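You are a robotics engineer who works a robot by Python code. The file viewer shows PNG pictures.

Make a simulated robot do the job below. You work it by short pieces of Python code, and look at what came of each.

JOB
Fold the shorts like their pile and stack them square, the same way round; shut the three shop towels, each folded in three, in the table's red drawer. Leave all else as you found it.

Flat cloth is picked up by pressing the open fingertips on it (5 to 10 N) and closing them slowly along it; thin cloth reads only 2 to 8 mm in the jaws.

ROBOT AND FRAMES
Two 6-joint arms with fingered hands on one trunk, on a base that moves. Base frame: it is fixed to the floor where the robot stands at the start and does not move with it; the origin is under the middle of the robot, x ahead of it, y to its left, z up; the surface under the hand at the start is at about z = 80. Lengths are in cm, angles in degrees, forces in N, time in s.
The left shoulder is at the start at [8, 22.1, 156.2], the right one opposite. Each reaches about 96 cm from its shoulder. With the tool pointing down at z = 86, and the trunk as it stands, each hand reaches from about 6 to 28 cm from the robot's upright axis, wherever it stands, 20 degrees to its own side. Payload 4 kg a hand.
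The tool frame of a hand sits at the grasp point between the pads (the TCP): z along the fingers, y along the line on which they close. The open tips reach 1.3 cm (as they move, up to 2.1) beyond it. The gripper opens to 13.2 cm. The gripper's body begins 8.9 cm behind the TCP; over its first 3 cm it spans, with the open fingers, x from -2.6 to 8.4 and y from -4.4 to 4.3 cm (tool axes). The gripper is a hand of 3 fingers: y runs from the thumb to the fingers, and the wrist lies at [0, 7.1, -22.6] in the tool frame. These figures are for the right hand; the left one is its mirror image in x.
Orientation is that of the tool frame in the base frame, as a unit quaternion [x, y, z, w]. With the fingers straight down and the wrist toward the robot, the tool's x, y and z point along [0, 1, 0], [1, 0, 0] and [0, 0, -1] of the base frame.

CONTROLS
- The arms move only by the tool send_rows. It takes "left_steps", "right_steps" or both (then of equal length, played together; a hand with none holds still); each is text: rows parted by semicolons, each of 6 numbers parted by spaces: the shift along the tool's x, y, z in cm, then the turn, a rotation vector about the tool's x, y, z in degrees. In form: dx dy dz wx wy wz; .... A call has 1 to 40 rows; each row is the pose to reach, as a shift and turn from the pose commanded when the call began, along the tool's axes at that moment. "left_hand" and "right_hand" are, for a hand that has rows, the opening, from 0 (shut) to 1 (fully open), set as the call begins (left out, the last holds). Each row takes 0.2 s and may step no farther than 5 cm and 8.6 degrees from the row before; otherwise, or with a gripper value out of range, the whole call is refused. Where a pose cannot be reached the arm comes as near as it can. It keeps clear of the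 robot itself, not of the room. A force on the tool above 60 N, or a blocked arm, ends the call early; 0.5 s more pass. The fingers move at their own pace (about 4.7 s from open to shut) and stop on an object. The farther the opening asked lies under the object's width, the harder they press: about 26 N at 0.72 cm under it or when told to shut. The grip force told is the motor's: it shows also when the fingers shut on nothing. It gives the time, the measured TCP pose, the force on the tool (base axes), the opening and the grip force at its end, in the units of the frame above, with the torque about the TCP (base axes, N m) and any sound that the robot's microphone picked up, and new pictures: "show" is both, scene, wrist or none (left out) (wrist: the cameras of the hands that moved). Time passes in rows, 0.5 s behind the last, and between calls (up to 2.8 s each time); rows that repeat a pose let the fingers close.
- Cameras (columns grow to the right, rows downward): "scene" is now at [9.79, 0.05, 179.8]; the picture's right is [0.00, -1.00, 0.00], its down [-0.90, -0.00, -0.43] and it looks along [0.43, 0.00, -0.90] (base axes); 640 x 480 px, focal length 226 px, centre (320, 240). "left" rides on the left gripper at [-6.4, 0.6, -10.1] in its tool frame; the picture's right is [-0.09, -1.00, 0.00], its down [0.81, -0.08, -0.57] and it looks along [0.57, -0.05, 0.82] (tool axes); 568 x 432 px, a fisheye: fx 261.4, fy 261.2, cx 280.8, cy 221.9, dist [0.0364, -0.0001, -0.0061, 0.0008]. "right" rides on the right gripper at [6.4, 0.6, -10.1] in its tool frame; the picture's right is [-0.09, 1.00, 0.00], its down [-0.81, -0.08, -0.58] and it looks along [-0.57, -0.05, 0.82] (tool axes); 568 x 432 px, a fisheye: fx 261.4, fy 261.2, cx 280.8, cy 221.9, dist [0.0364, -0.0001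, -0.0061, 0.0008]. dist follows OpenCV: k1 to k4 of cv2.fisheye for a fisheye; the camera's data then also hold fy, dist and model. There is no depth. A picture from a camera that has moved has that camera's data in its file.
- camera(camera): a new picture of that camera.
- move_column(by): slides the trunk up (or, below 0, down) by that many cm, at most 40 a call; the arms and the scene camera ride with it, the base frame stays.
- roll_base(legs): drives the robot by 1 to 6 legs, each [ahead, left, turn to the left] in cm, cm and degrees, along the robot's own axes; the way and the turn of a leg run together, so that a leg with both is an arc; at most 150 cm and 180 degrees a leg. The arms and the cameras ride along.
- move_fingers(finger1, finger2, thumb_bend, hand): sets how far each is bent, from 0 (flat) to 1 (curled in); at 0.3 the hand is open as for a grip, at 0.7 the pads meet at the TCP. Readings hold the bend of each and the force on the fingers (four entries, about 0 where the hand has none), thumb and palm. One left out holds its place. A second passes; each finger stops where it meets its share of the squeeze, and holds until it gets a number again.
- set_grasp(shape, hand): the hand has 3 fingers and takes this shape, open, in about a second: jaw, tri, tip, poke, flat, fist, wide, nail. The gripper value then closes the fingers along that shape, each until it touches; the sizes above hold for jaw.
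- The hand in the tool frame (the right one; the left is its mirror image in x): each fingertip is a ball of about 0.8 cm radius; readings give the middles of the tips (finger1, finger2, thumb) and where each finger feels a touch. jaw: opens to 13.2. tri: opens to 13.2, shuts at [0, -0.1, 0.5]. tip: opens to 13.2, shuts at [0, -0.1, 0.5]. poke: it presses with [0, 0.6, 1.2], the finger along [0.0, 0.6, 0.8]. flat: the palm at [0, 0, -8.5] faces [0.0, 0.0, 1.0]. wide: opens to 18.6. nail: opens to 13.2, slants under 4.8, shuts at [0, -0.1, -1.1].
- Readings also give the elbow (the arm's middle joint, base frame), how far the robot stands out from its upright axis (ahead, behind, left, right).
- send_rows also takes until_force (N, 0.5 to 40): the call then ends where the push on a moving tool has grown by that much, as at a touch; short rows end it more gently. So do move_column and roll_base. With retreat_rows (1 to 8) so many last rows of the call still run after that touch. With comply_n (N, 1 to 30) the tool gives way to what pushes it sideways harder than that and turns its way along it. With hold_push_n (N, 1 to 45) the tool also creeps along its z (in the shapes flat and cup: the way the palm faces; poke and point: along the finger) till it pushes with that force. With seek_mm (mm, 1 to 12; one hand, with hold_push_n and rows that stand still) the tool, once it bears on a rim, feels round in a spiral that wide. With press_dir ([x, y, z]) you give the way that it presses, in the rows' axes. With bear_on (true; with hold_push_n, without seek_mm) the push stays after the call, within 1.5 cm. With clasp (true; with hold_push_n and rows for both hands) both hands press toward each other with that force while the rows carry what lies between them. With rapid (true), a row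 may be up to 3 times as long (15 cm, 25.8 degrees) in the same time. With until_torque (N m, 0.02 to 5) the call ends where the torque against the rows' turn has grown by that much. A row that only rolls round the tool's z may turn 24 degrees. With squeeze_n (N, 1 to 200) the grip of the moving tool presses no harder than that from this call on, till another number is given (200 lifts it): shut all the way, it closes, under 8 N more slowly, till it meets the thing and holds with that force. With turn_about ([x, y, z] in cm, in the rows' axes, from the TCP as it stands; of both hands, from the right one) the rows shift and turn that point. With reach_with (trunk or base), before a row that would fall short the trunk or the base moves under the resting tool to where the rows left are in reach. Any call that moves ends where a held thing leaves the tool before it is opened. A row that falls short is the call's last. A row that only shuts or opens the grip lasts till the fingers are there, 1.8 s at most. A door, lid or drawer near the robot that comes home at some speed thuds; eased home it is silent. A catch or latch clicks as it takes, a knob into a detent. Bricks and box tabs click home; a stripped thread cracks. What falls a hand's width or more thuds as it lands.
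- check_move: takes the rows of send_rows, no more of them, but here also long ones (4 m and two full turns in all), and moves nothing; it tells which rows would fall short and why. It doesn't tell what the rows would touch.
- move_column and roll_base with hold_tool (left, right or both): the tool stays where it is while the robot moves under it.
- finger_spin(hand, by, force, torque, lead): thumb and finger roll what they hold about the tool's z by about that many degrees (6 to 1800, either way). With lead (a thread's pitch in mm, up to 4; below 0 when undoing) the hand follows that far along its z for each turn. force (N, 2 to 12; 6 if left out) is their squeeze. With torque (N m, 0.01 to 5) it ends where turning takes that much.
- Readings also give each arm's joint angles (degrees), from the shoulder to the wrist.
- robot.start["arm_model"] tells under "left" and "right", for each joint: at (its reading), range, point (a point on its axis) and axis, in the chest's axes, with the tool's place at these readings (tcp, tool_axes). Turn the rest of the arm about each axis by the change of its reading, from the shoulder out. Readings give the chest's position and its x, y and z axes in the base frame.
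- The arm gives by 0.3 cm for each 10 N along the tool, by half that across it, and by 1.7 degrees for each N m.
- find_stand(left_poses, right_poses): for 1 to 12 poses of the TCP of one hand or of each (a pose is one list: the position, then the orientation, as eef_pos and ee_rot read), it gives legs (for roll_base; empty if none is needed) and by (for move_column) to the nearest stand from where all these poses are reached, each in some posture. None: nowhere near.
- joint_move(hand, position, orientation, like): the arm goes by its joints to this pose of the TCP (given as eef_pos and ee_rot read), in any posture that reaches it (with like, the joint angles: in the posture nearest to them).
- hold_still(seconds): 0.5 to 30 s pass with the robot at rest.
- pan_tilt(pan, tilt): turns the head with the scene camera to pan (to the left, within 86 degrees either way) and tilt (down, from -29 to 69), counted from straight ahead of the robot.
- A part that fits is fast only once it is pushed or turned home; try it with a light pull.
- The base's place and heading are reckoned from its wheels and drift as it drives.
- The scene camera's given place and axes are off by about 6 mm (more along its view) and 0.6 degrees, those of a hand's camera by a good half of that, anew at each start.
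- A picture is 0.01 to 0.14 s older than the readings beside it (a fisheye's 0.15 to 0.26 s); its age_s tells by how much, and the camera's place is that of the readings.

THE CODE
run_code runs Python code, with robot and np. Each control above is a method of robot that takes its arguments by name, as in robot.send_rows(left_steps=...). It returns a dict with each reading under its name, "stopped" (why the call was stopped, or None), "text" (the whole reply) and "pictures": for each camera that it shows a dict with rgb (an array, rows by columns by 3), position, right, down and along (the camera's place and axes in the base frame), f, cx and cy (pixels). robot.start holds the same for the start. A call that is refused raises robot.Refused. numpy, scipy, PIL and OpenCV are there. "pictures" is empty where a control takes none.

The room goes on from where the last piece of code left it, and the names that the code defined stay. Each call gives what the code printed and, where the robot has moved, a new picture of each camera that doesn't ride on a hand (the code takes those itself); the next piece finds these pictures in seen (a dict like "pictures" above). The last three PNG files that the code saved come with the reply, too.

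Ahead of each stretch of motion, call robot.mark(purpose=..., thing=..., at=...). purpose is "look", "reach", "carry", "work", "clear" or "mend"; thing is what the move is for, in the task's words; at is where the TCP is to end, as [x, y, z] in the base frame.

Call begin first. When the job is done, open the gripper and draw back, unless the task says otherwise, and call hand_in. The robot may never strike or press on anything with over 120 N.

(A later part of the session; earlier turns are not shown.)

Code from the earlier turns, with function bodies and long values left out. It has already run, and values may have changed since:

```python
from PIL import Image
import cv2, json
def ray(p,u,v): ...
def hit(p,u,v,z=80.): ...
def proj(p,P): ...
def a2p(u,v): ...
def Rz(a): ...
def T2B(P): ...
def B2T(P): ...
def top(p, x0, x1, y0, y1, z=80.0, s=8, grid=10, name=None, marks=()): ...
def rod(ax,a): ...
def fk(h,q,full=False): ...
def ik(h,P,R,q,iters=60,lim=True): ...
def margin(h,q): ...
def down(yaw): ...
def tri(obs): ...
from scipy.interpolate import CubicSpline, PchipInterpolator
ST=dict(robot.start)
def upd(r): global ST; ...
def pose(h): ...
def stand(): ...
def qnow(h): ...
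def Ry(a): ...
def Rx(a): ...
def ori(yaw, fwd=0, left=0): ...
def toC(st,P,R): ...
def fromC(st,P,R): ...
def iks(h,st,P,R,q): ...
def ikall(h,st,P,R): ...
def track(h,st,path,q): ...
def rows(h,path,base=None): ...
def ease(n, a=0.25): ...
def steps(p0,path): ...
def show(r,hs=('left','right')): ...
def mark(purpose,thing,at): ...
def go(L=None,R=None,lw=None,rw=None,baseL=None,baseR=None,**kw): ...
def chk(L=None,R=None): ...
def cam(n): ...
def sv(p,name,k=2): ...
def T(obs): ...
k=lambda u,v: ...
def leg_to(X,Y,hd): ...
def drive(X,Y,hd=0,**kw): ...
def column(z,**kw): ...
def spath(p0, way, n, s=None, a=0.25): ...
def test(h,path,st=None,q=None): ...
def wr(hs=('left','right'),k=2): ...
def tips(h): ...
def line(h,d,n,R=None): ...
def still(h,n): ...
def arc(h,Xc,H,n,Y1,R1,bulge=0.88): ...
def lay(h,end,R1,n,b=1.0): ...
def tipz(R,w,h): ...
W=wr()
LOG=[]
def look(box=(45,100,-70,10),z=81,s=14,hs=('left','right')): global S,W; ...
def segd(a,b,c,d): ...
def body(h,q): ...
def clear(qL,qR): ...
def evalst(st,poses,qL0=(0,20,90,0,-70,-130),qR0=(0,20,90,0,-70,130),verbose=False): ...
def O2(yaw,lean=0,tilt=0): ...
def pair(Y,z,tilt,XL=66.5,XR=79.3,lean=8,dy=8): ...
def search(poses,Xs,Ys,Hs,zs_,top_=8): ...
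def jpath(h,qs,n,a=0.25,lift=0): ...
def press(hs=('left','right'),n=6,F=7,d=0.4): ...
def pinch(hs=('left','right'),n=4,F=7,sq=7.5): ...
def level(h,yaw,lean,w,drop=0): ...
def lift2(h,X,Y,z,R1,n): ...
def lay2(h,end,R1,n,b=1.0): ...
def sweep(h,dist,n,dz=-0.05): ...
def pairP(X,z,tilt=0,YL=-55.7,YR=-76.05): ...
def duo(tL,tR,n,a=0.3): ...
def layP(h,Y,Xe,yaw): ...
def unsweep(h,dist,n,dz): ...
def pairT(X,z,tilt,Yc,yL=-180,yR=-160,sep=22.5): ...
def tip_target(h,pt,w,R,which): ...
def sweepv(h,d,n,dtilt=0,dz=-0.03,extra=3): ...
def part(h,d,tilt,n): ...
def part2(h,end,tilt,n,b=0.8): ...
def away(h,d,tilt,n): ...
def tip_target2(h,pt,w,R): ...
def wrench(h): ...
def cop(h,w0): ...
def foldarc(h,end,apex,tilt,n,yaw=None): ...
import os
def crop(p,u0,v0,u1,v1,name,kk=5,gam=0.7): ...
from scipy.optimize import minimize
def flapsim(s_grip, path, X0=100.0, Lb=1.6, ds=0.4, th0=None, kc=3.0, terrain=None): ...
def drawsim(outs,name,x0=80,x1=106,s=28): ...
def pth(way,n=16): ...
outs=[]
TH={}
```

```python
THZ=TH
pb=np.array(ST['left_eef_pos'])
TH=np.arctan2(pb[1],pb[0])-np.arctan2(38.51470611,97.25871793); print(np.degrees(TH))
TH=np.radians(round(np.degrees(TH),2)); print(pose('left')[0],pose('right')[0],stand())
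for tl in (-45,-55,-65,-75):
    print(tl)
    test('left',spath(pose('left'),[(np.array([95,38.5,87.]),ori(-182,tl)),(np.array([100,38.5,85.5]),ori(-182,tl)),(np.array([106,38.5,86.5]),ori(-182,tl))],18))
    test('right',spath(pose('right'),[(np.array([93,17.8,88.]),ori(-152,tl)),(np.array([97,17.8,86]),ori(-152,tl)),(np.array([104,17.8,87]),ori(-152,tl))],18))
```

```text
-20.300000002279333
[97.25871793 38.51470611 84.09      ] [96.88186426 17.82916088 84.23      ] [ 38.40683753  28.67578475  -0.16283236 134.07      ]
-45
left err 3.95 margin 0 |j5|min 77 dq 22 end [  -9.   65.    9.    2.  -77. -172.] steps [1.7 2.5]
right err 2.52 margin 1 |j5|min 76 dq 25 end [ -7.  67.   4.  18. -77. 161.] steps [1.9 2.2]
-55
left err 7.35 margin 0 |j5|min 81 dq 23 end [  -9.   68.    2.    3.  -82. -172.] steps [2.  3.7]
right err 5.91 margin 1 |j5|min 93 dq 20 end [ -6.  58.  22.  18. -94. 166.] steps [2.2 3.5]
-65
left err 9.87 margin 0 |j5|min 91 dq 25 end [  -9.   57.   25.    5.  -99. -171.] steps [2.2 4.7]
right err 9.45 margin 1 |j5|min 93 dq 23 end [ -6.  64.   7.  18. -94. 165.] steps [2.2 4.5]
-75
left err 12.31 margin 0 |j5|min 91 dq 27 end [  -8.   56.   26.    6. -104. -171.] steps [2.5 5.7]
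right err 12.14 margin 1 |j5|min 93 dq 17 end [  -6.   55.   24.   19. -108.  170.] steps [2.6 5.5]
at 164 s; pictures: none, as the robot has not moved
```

```python
def release(th,s_grip,hem,X0=100.,Lb=1.9,ds=0.4,steps_=60,dt=0.012):
    n0=len(th); d=(X0-s_grip)/n0; m=int(round(hem/d)); t=np.r_[th,[th[-1]]*m]; n=len(t); B=Lb**3; out=[]
    pos=lambda t:(X0-np.cumsum(np.cos(t))*d,np.cumsum(np.sin(t))*d)
    x1,z1=pos(t); x2,z2=x1.copy(),z1.copy()
    for it in range(steps_):
        xp=x1+0.85*(x1-x2); zp=z1+0.85*(z1-z2); c=d/(981*dt*dt); fr=np.where(z1<0.05,3.0,0)
        def E(t):
            x,z=pos(t); dt_=np.diff(np.r_[0,t]); e=0.5*B/d*np.sum(dt_**2); g=B/d*(dt_-np.r_[dt_[1:],0])
            pen=np.minimum(z,0); e+=d*z.sum()+30*np.sum(pen**2)+0.5*c*np.sum((x-xp)**2+(z-zp)**2)+0.5*np.sum(fr*(x-x1)**2)
            fz=d+60*pen+c*(z-zp); fx=c*(x-xp)+fr*(x-x1)
            Fx=np.cumsum(fx[::-1])[::-1]; Fz=np.cumsum(fz[::-1])[::-1]
            return e,g+d*(Fx*np.sin(t)+Fz*np.cos(t))
        t=minimize(E,t,jac=True,method='L-BFGS-B',options=dict(maxiter=200)).x
        x2,z2=x1,z1; x1,z1=pos(t)
        if it%4==0 or it==steps_-1: out.append((np.r_[X0,x1],np.r_[0,z1],0,0))
    return out
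outs=[]
for end in ((97,3.3,7),(96,6,15),(95,7,15),(97,5,15)):
    p=pth([(97,3.3,7),(94.,7.0,12),(92.5,8.0,15),end],10) if end[1]>4 else [end]
    o,t=flapsim(83.8,p,th0=THZ[115],kc=30,Lb=1.9); outs.append([o[-1]]+release(t,83.8,2.3))
drawsim(outs,'a.png')
```

```text
at 164 s; pictures: a.png
```

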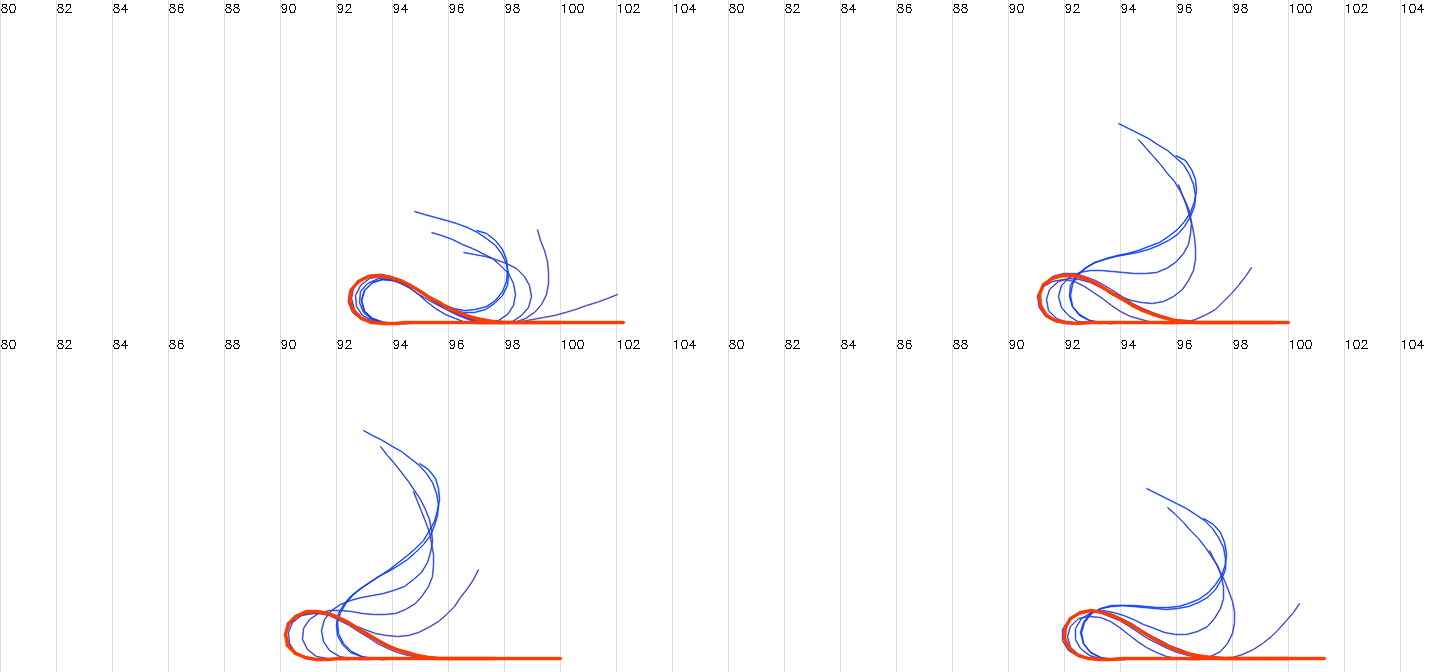

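```python
L=spath(pose('left'),[(np.array([98.2,38.3,86.2]),ori(-183,-37))],9)
R=spath(pose('right'),[(np.array([94.5,17.8,88.0]),ori(-152,-40))],9)
test('left',L); test('right',R); chk(L,R)
mark('mend','green shop towel',[94.5,17.8,88.0])
go(L,R)
look(box=(80,120,5,50), z=81.0, s=16)
```

```text
left err 0.01 margin 1 |j5|min 92 dq 1 end [ -11.   39.   58.    1.  -95. -171.] steps [0.3 0.7]
right err 0.01 margin 2 |j5|min 93 dq 2 end [  -8.   35.   68.   18. -103.  170.] steps [0.7 1.2]
every row is in reach
t 166.1 stopped None
  left [98.26 38.25 86.27] z [-0.6  0.  -0.8] yaw 176 F [-0.8 -1.1  1. ] w 0.0 g 20.5 q [ -11.   39.   59.    1.  -95. -171.]
  right [94.55 17.83 87.96] z [-0.64 -0.   -0.77] yaw -146 F [ 1.3  2.1 -4. ] w 0.0 g 20.0 q [  -8.   34.   69.   18. -103.  170.]
  stand [ 38.4  28.7  -0.2 134.1]
LOG 33
at 166 s; pictures: scene, l.png, r.png, a.png
```

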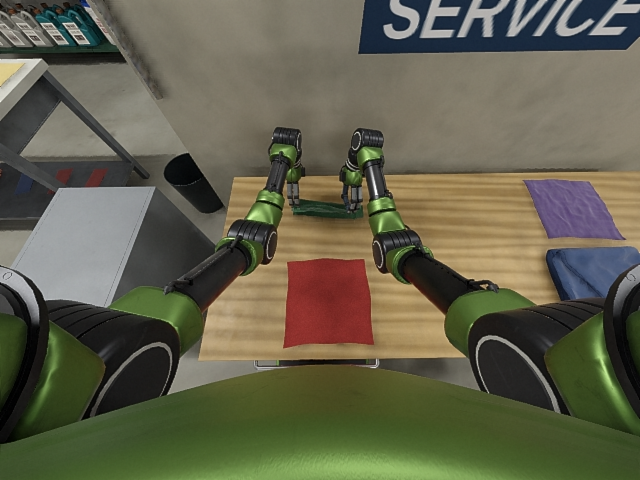

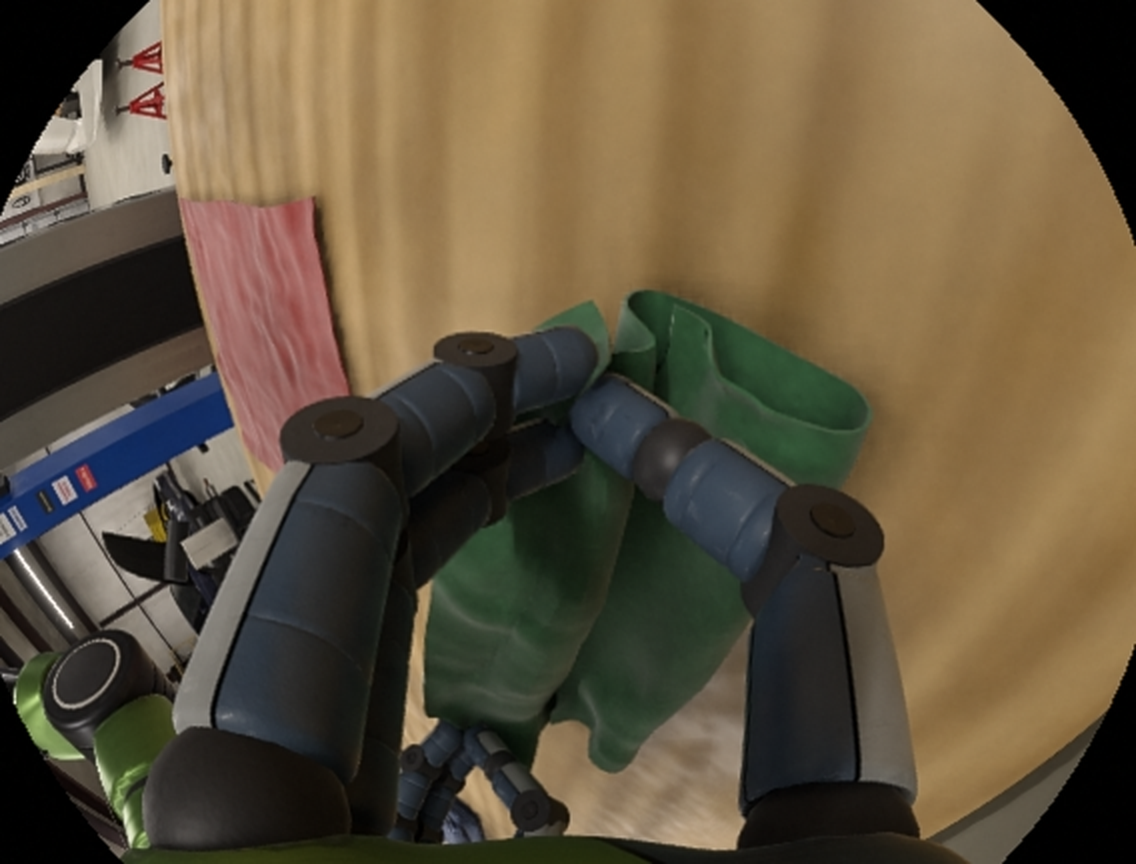

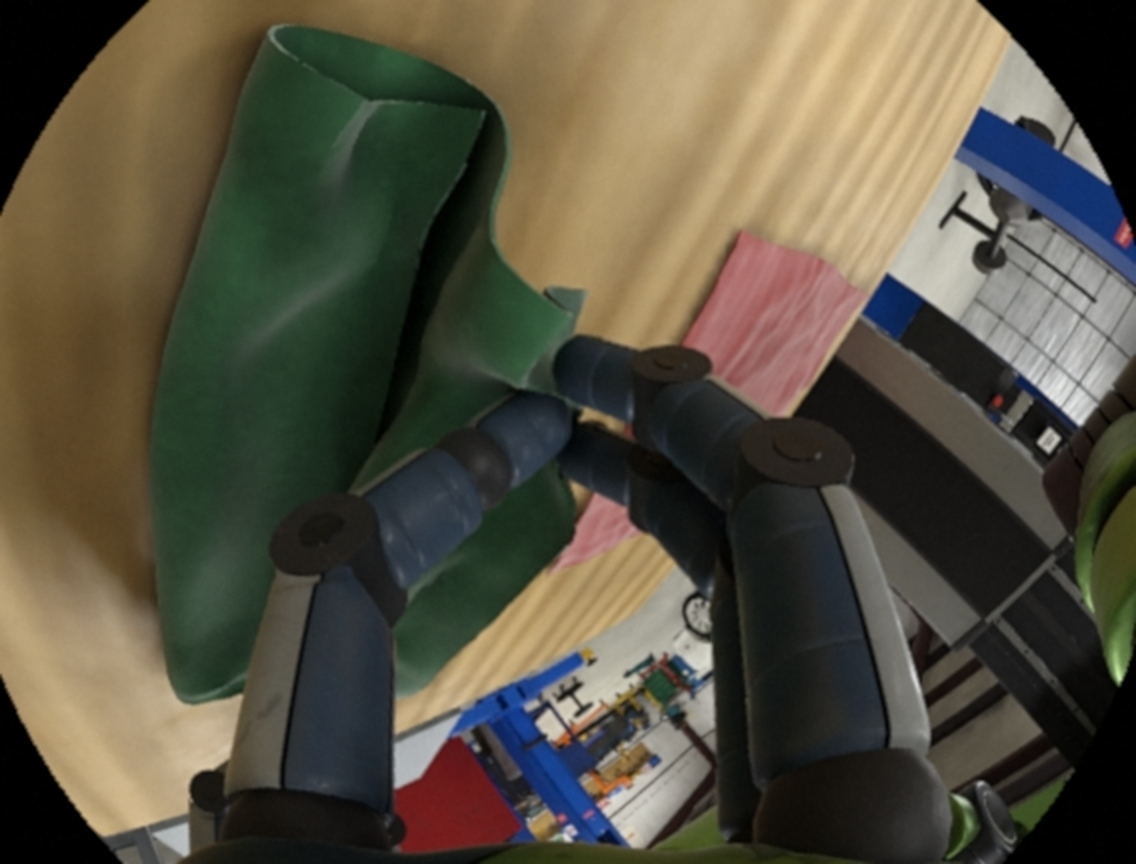

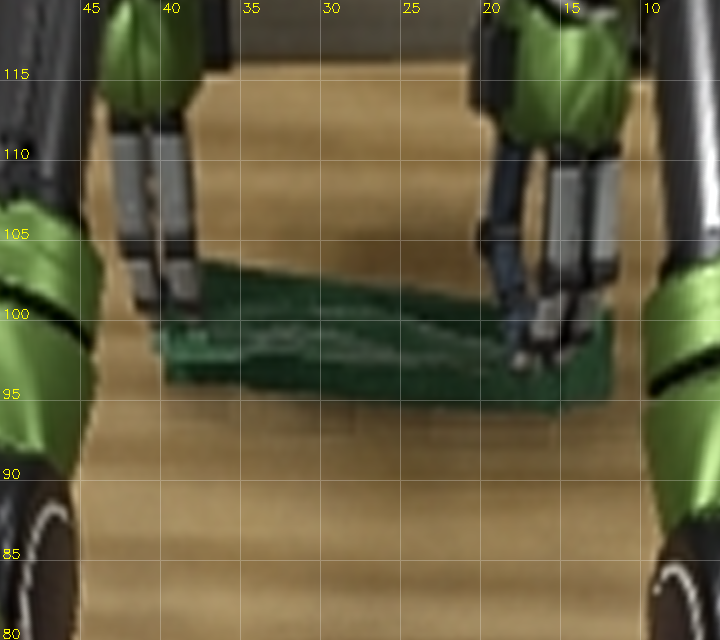

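```python
ims=[]
for i in range(19,27):
    S_,W_=LOG[i]
    im=top(S_,75,120,5,50,z=80.5,s=8,grid=5,name='tmp.png'); a=np.array(Image.open('tmp.png')); cv2.putText(a,str(i),(150,340),0,1,(255,255,255),2); ims.append(a)
Image.fromarray(np.vstack([np.hstack(ims[:4]),np.hstack(ims[4:])])).save('a.png'); os.remove('tmp.png')
for h in ('left','right'):
    ims=[LOG[i][1][h]['rgb'] if h in LOG[i][1] else np.zeros((432,568,3),np.uint8) for i in range(23,32)]
    Image.fromarray(np.vstack([np.hstack(ims[j:j+3]) for j in (0,3,6)])).save(h[0]+'.png')
for i in range(22,34):
    print(i,[ (B2T(LOG[i][1][h]['position']).round(1)) for h in LOG[i][1]])
```

```text
22 [array([107.4,  44.5,  91.6]), array([109.6,   9.5,  91.6])]
23 [array([106.5,  44.5,  91.6]), array([108.8,   9.7,  91.5])]
24 [array([100.2,  44.6,  94.9]), array([101.9,  10. ,  95.8])]
25 [array([91. , 45.1, 90.6]), array([90.6, 10.6, 92.6])]
26 [array([86.5, 45.6, 95. ]), array([86.7, 11.1, 96. ])]
27 [array([84.9, 46.6, 91.6]), array([86.5, 12.9, 91.6])]
28 [array([86.3, 46.7, 91.5]), array([87.8, 13. , 91.7])]
29 [array([88.7, 46.1, 92.3])]
30 [array([89.3, 46. , 91.5])]
31 [array([102.4,  45. ,  92.7]), array([104.3,  11.9,  91.4])]
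32 [array([102.4,  45. ,  92.7]), array([104.3,  11.9,  91.4])]
33 [array([104.1,  44.7,  94.5]), array([102.9,  11.9,  94.1])]
at 166 s; pictures: a.png, l.png, r.png
```

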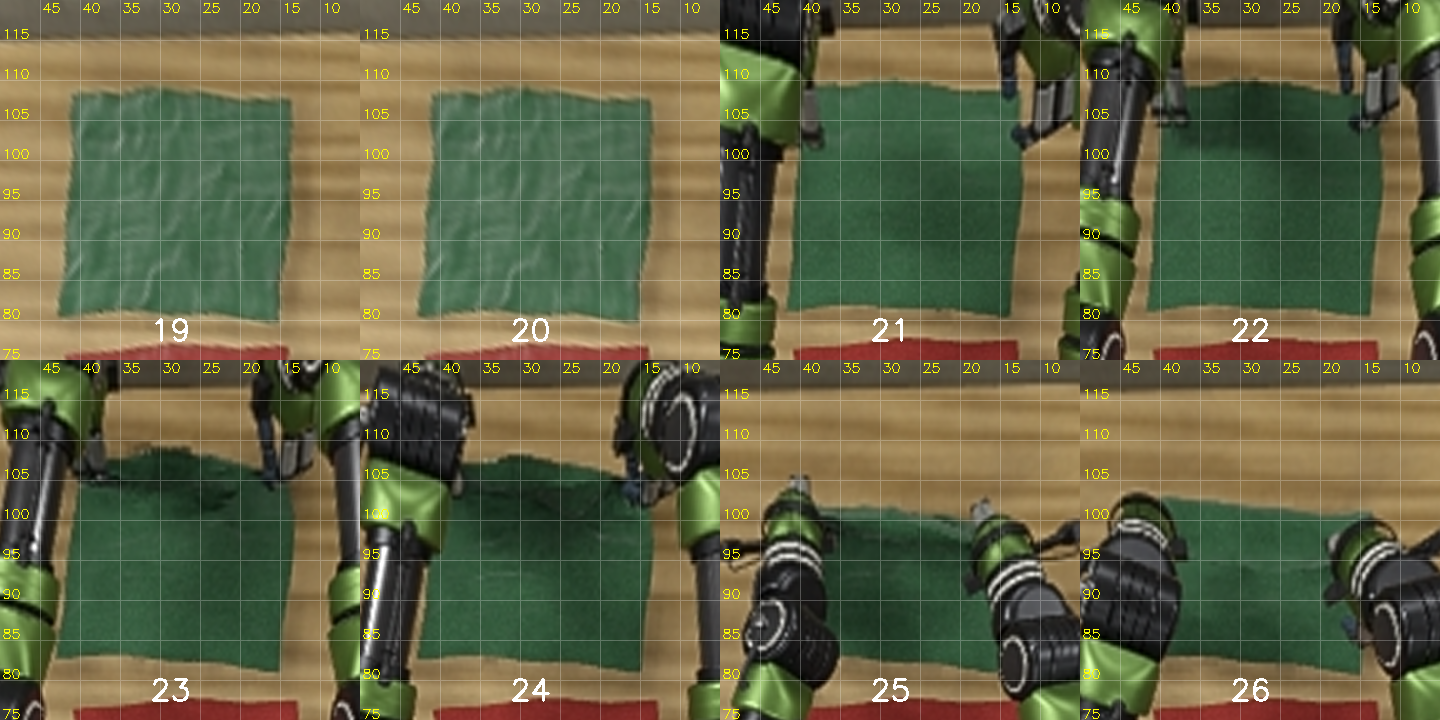

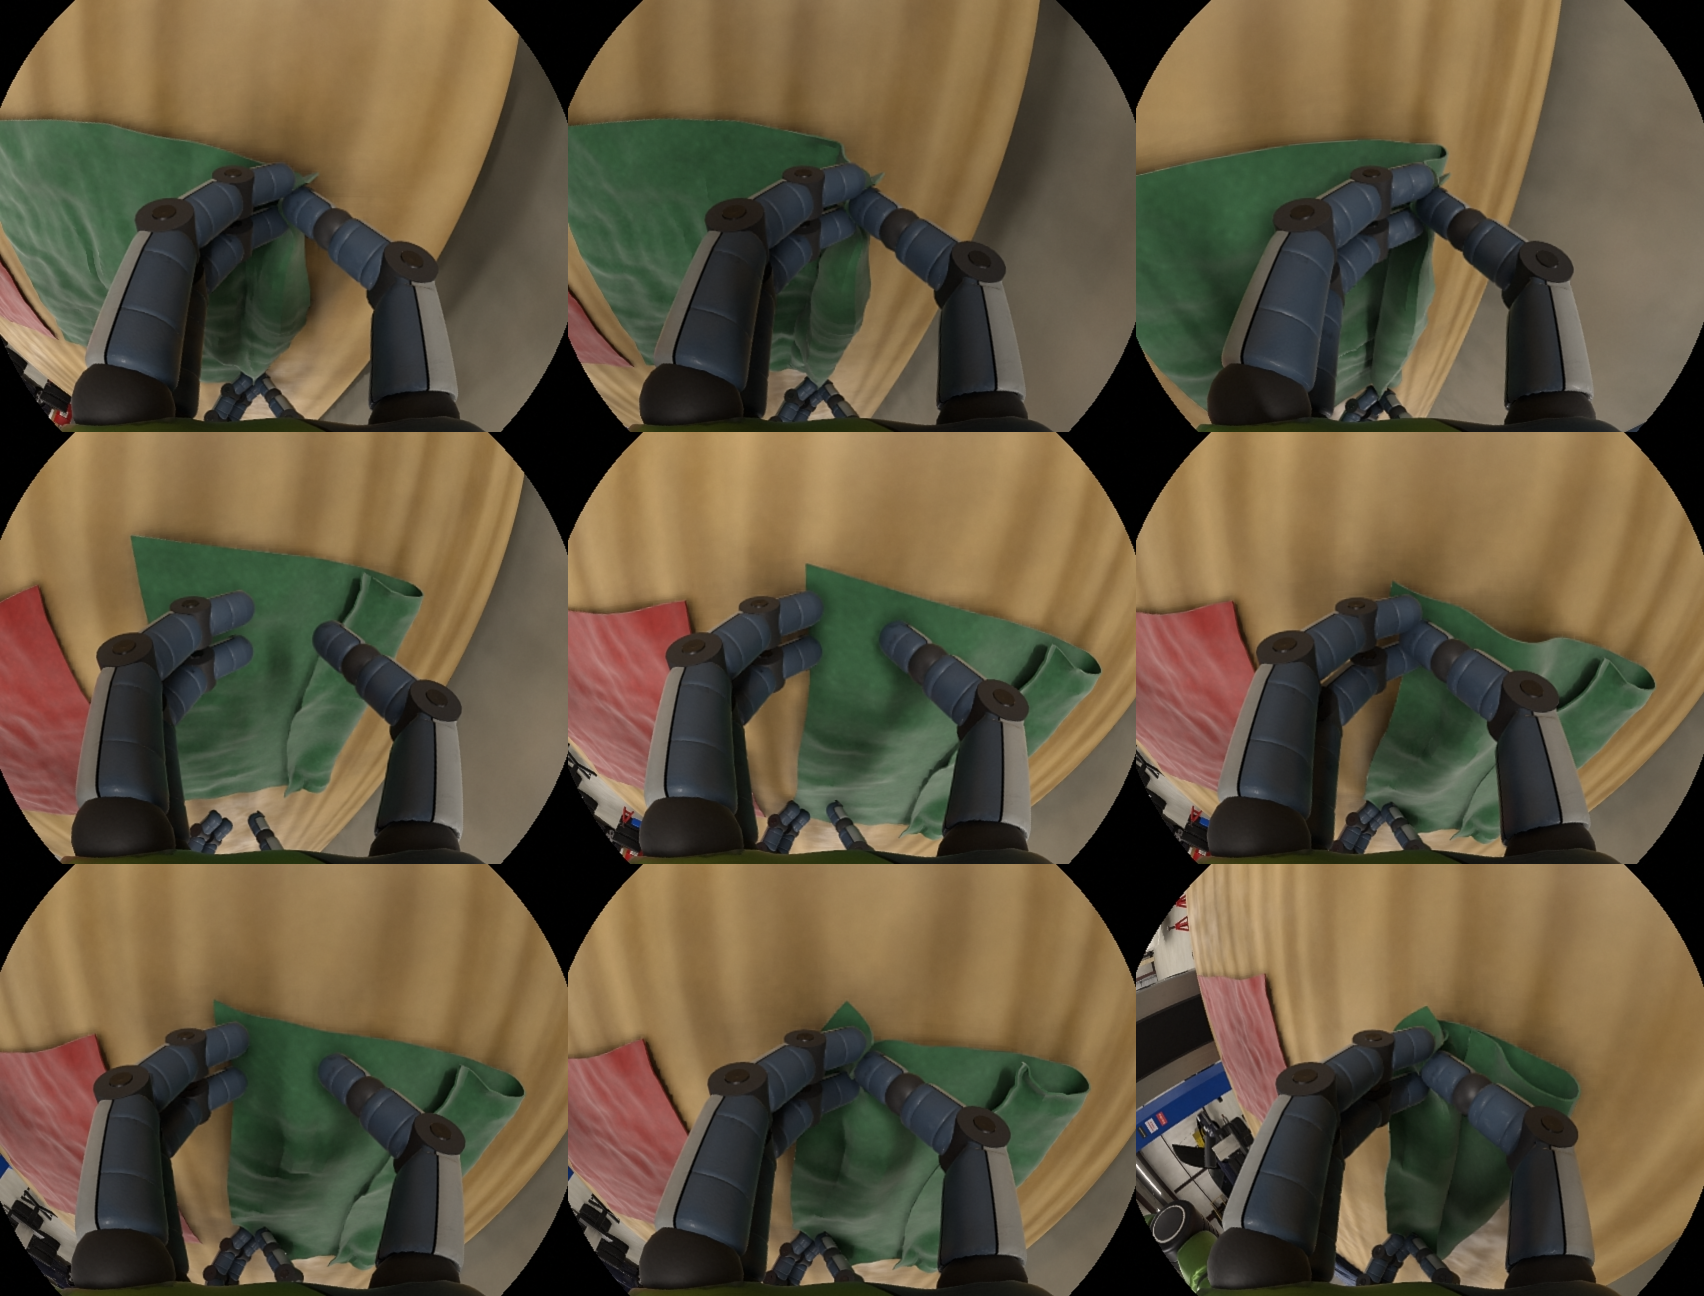

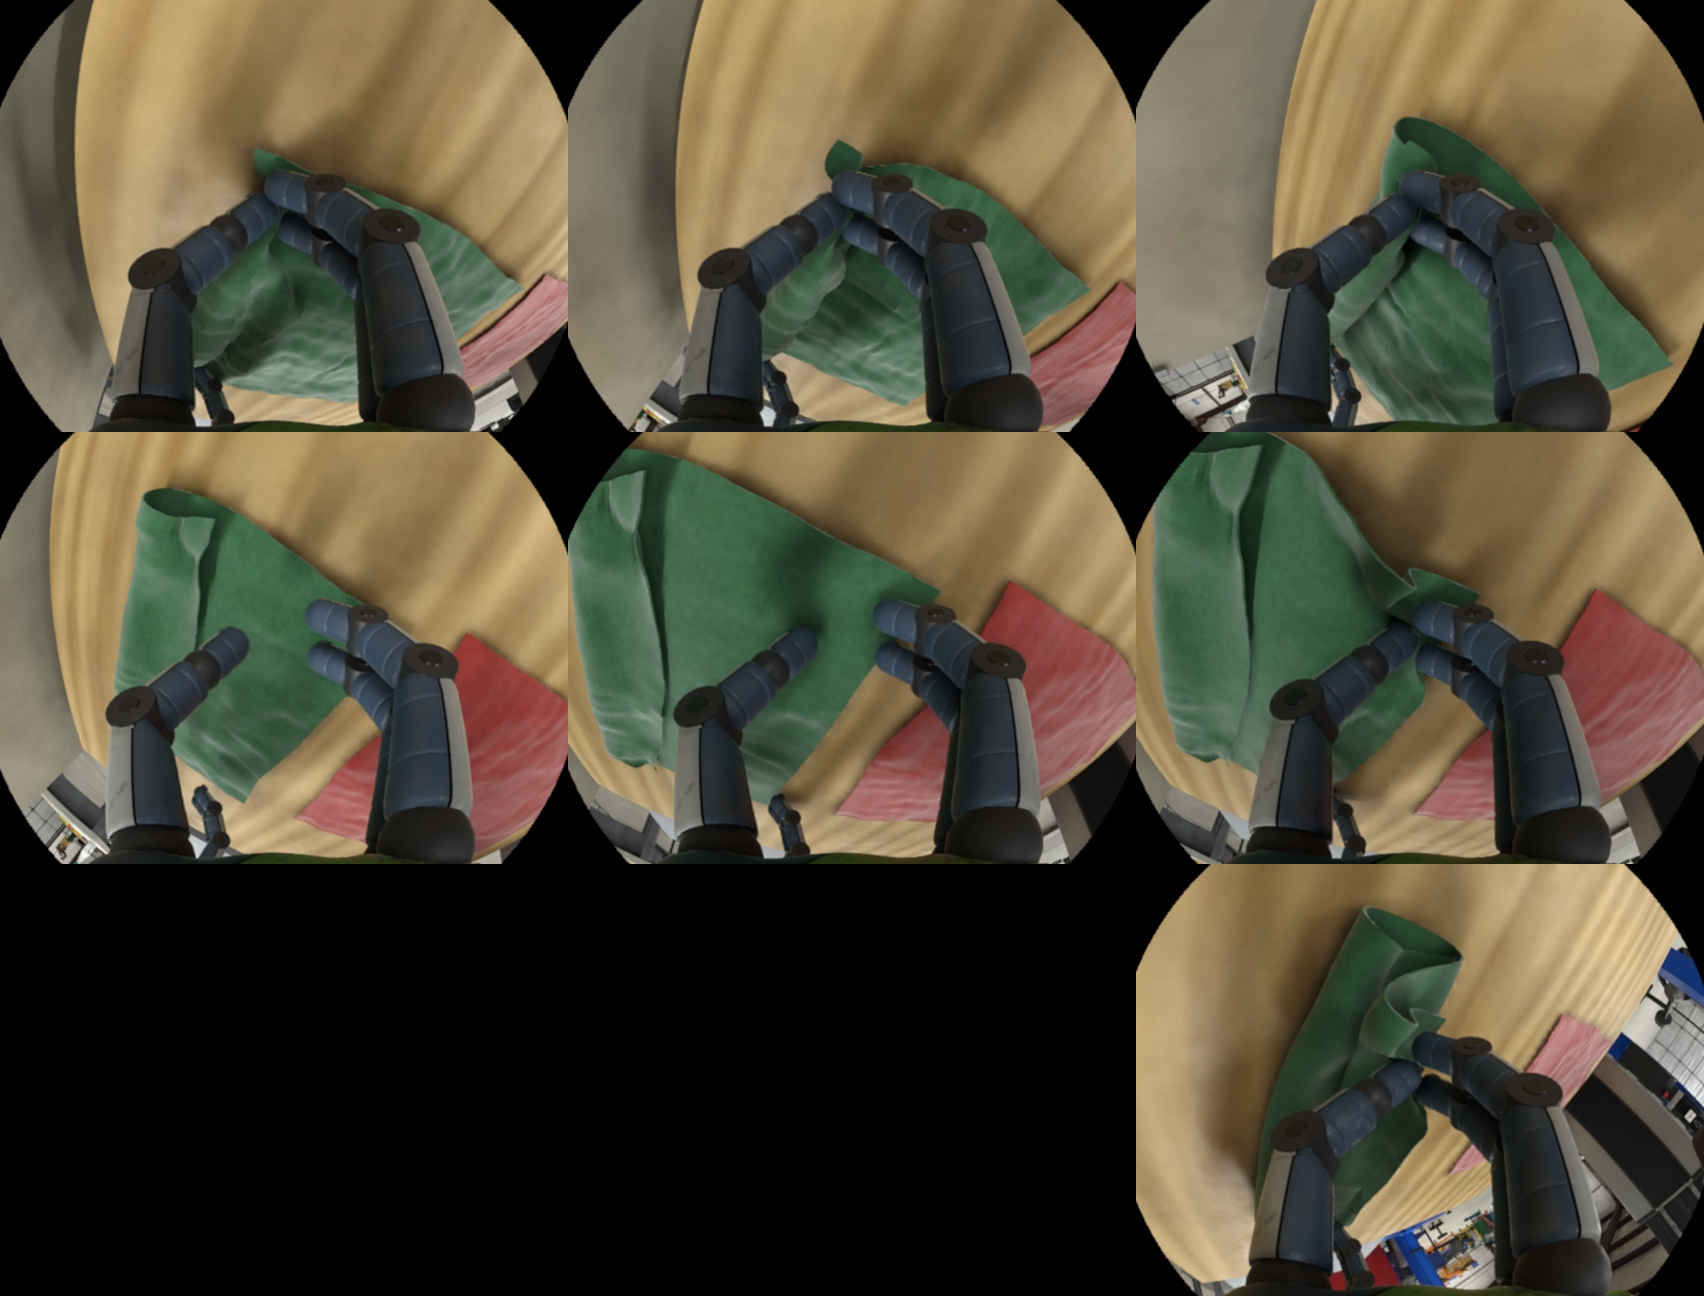

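```python
outs=[]
sg=87.0
p=pth([(sg,0.8,0),(sg+1.5,2.6,-5),(92,4.4,5),(97,3.3,20),(94.5,7.2,28)],24); o,t0=flapsim(sg,p,kc=30,Lb=1.8); outs.append([o[i] for i in (16,17,18,-1)])
for end in ((94.5,7.2,28),(94.5,5,35),(95,3.5,40),(93.5,3.5,40),(96,4.5,40)):
    o,t=flapsim(sg,pth([(94.5,7.2,28),np.array(end)+[0,1e-3,0]],8),th0=t0,kc=30,Lb=1.8); outs.append([o[-1]]+release(t,sg,4.5,Lb=1.8))
drawsim(outs,'a.png')
```

```text
at 166 s; pictures: a.png
```

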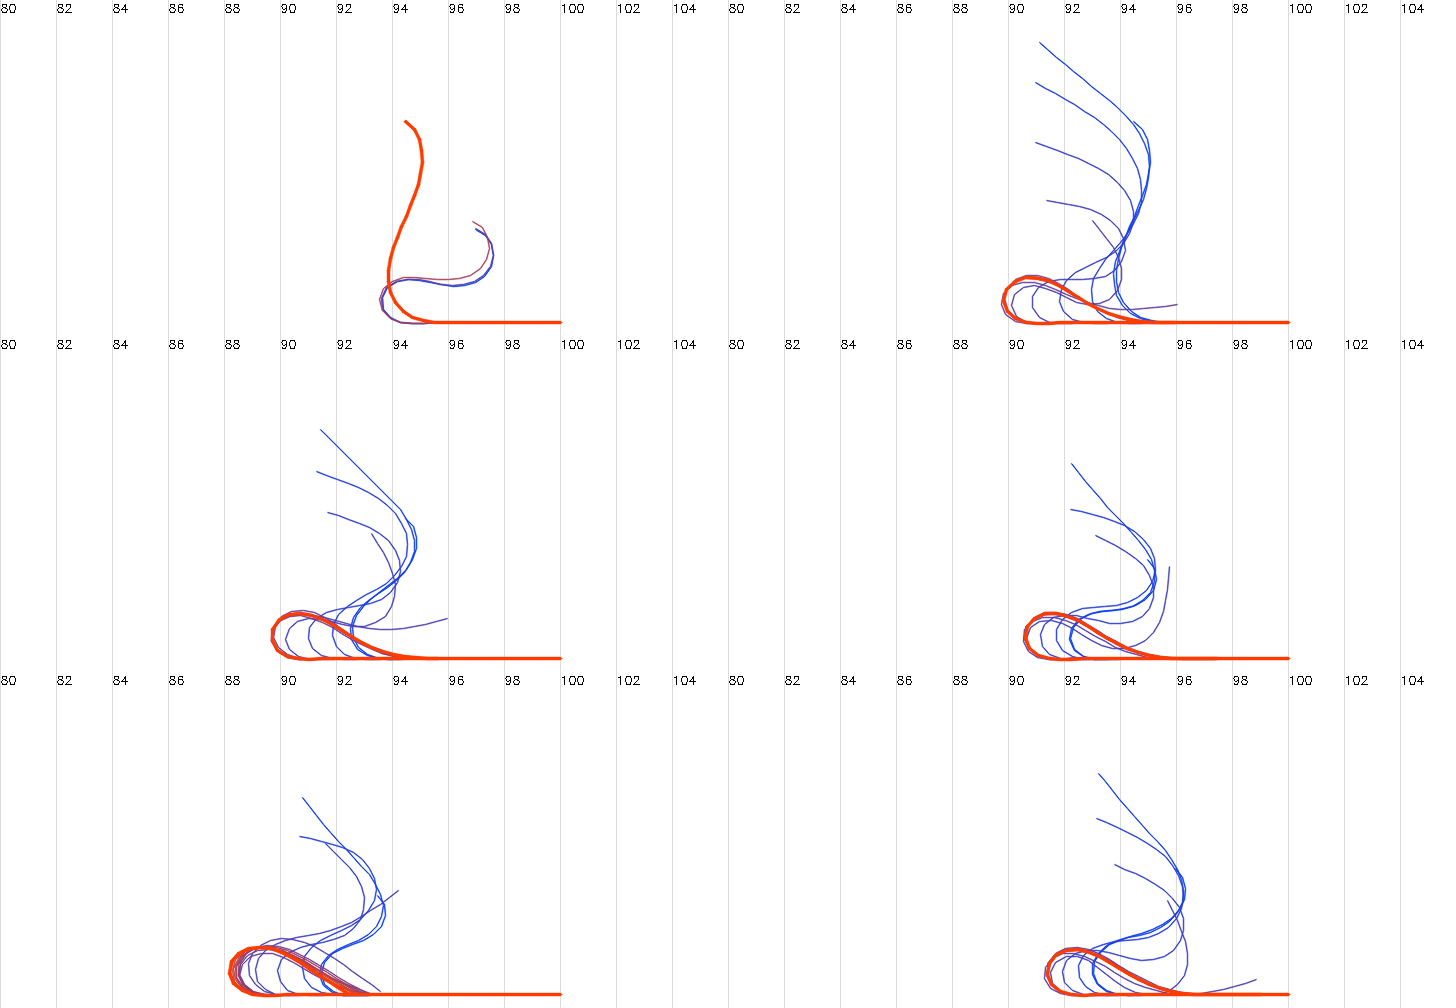

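```python
YAW={'left':-183,'right':-152}
L=spath(pose('left'),[(np.array([98.7,38.2,85.0]),ori(-183,-38))],6)
R=spath(pose('right'),[(np.array([95.3,17.8,85.0]),ori(-152,-40))],6)
mark('work','green shop towel',[95.3,17.8,85.0])
go(L,R)
L=away('left',[7.5,-0.8,2.5],-12,11); R=away('right',[8.5,-0.9,2.5],-14,11)
test('left',L); test('right',R); chk(L,R)
mark('clear','green shop towel',R[-1][0])
go(L,R,2.8,2.8)
look(box=(80,120,5,50), z=81.0, s=16)
```

```text
t 167.8 stopped None
  left [98.72 38.28 84.96] z [-0.61  0.   -0.79] yaw 176 F [-1.2 -0.5  1.2] w 0.0 g 20.1 q [ -11.   41.   54.    1.  -92. -171.]
  right [95.32 17.82 85.02] z [-0.64  0.   -0.77] yaw -145 F [ 0.7  1.3 -2.4] w 0.0 g 20.6 q [ -8.  36.  62.  18. -98. 169.]
  stand [ 38.4  28.7  -0.2 134.1]
left err 0.02 margin 1 |j5|min 77 dq 4 end [ -12.   36.   68.   -4.  -77. -170.] steps [1.1 4.4]
right err 0.02 margin 4 |j5|min 82 dq 4 end [ -7.  33.  73.  15. -82. 163.] steps [1.2 4.4]
every row is in reach
t 170.3 stopped None
  left [106.16  37.46  87.43] z [-0.21  0.   -0.98] yaw 177 F [-0.7  0.6  0.1] w 2.88 g 0.3 q [ -12.   36.   69.   -4.  -77. -170.]
  right [103.73  16.88  87.51] z [-0.25  0.   -0.97] yaw -151 F [ 0.  -0.1 -1.5] w 2.85 g 0.0 q [ -7.  33.  74.  15. -83. 162.]
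  stand [ 38.4  28.7  -0.2 134.1]
LOG 34
at 170 s; pictures: scene, l.png, r.png, a.png
```

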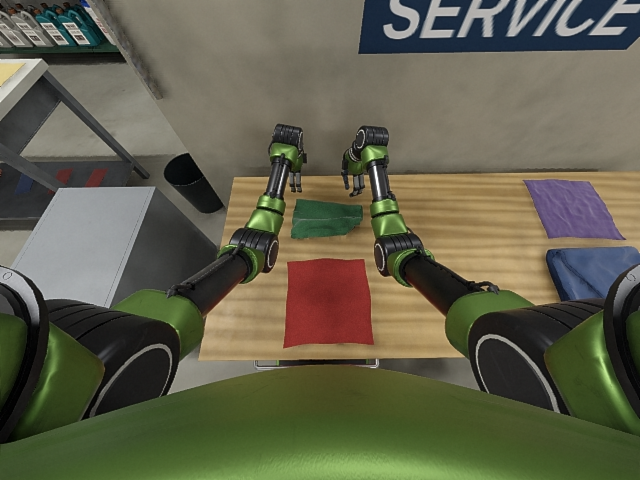

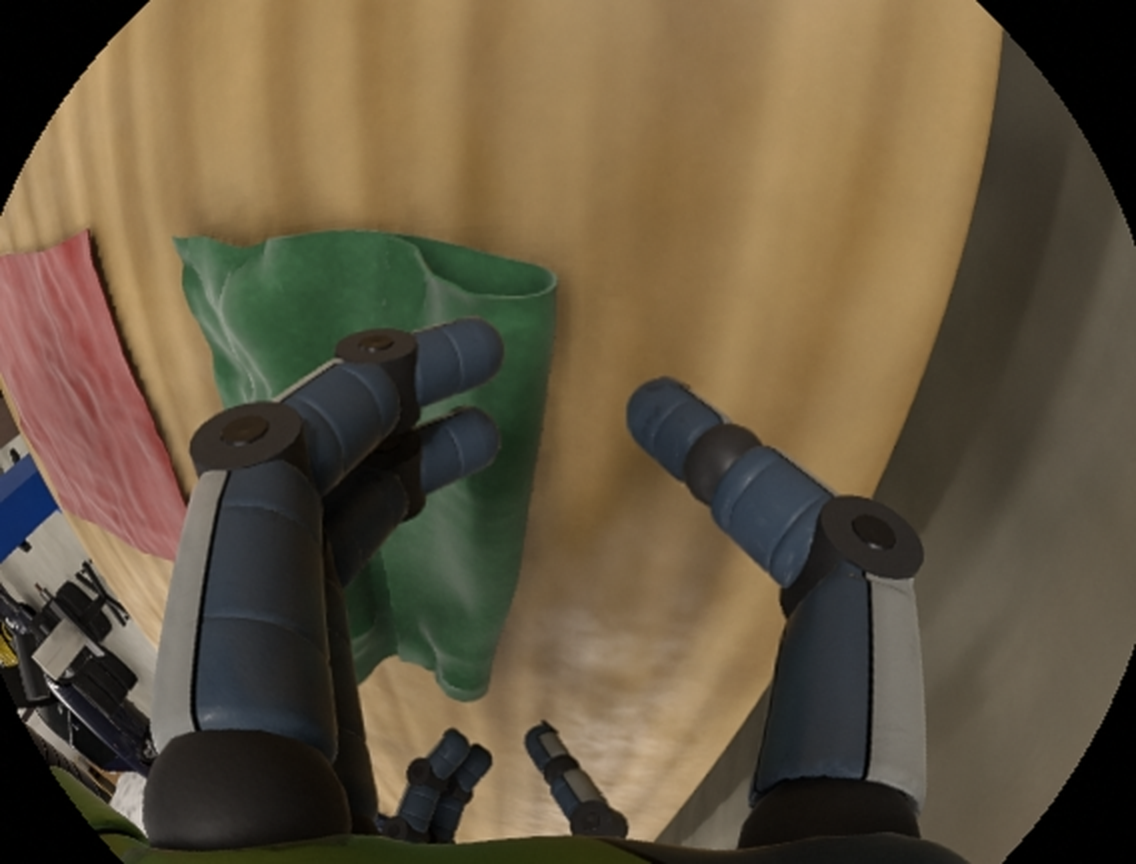

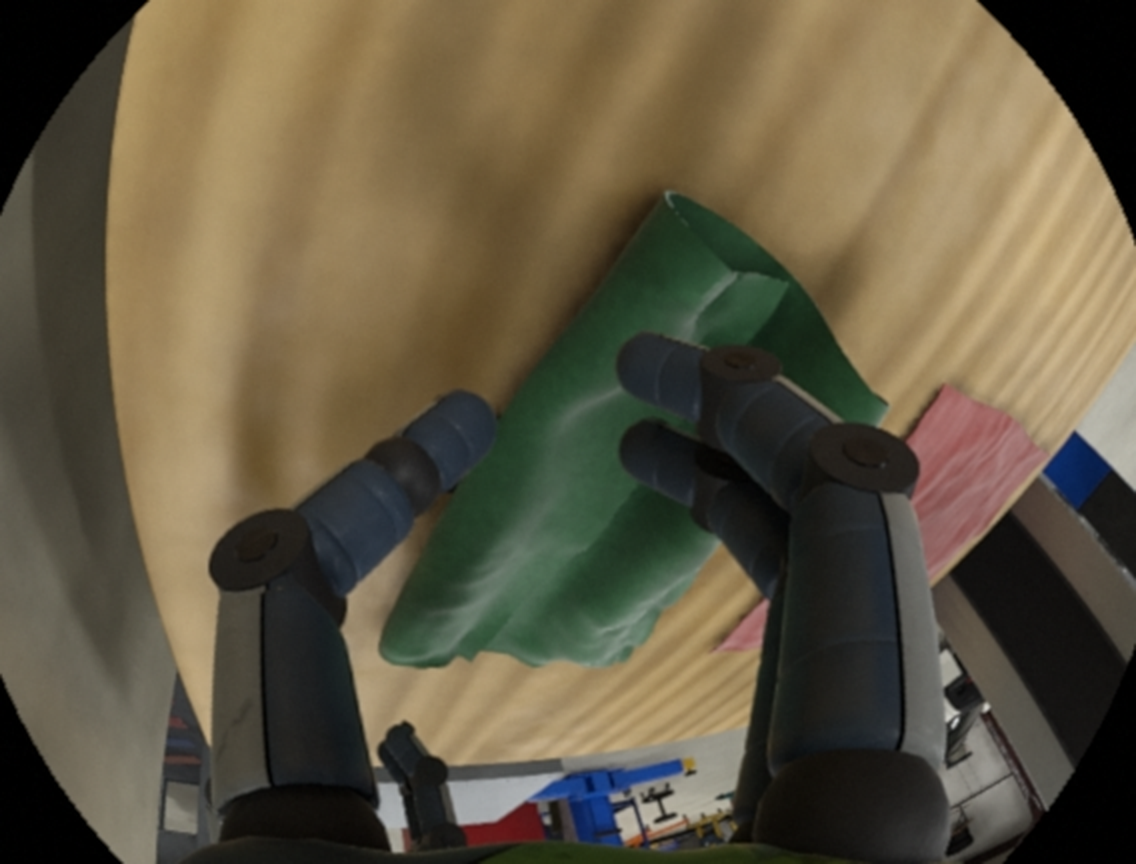

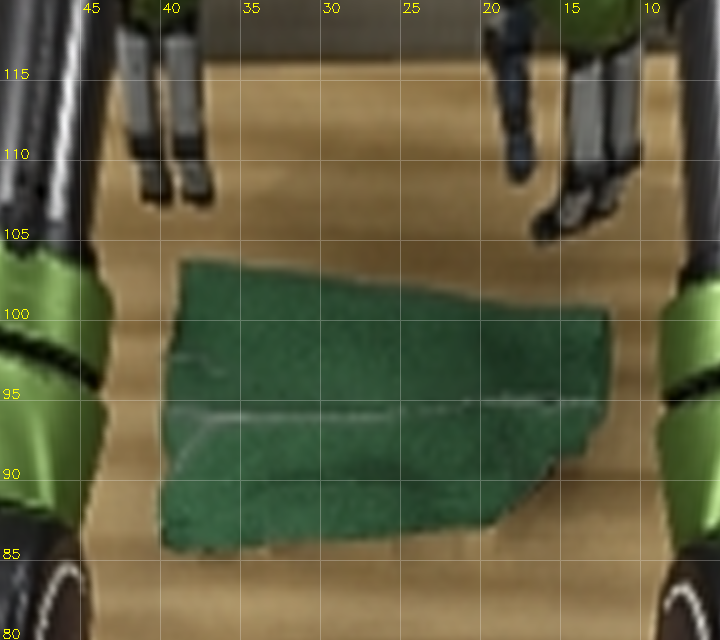

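```python
look(box=(80,110,5,50), z=81.0, s=20)
crop(W['left'],130,190,620,740,'l.png',4)
crop(W['right'],340,160,940,720,'r.png',4)
```

```text
LOG 35
at 170 s; pictures: a.png, l.png, r.png
```

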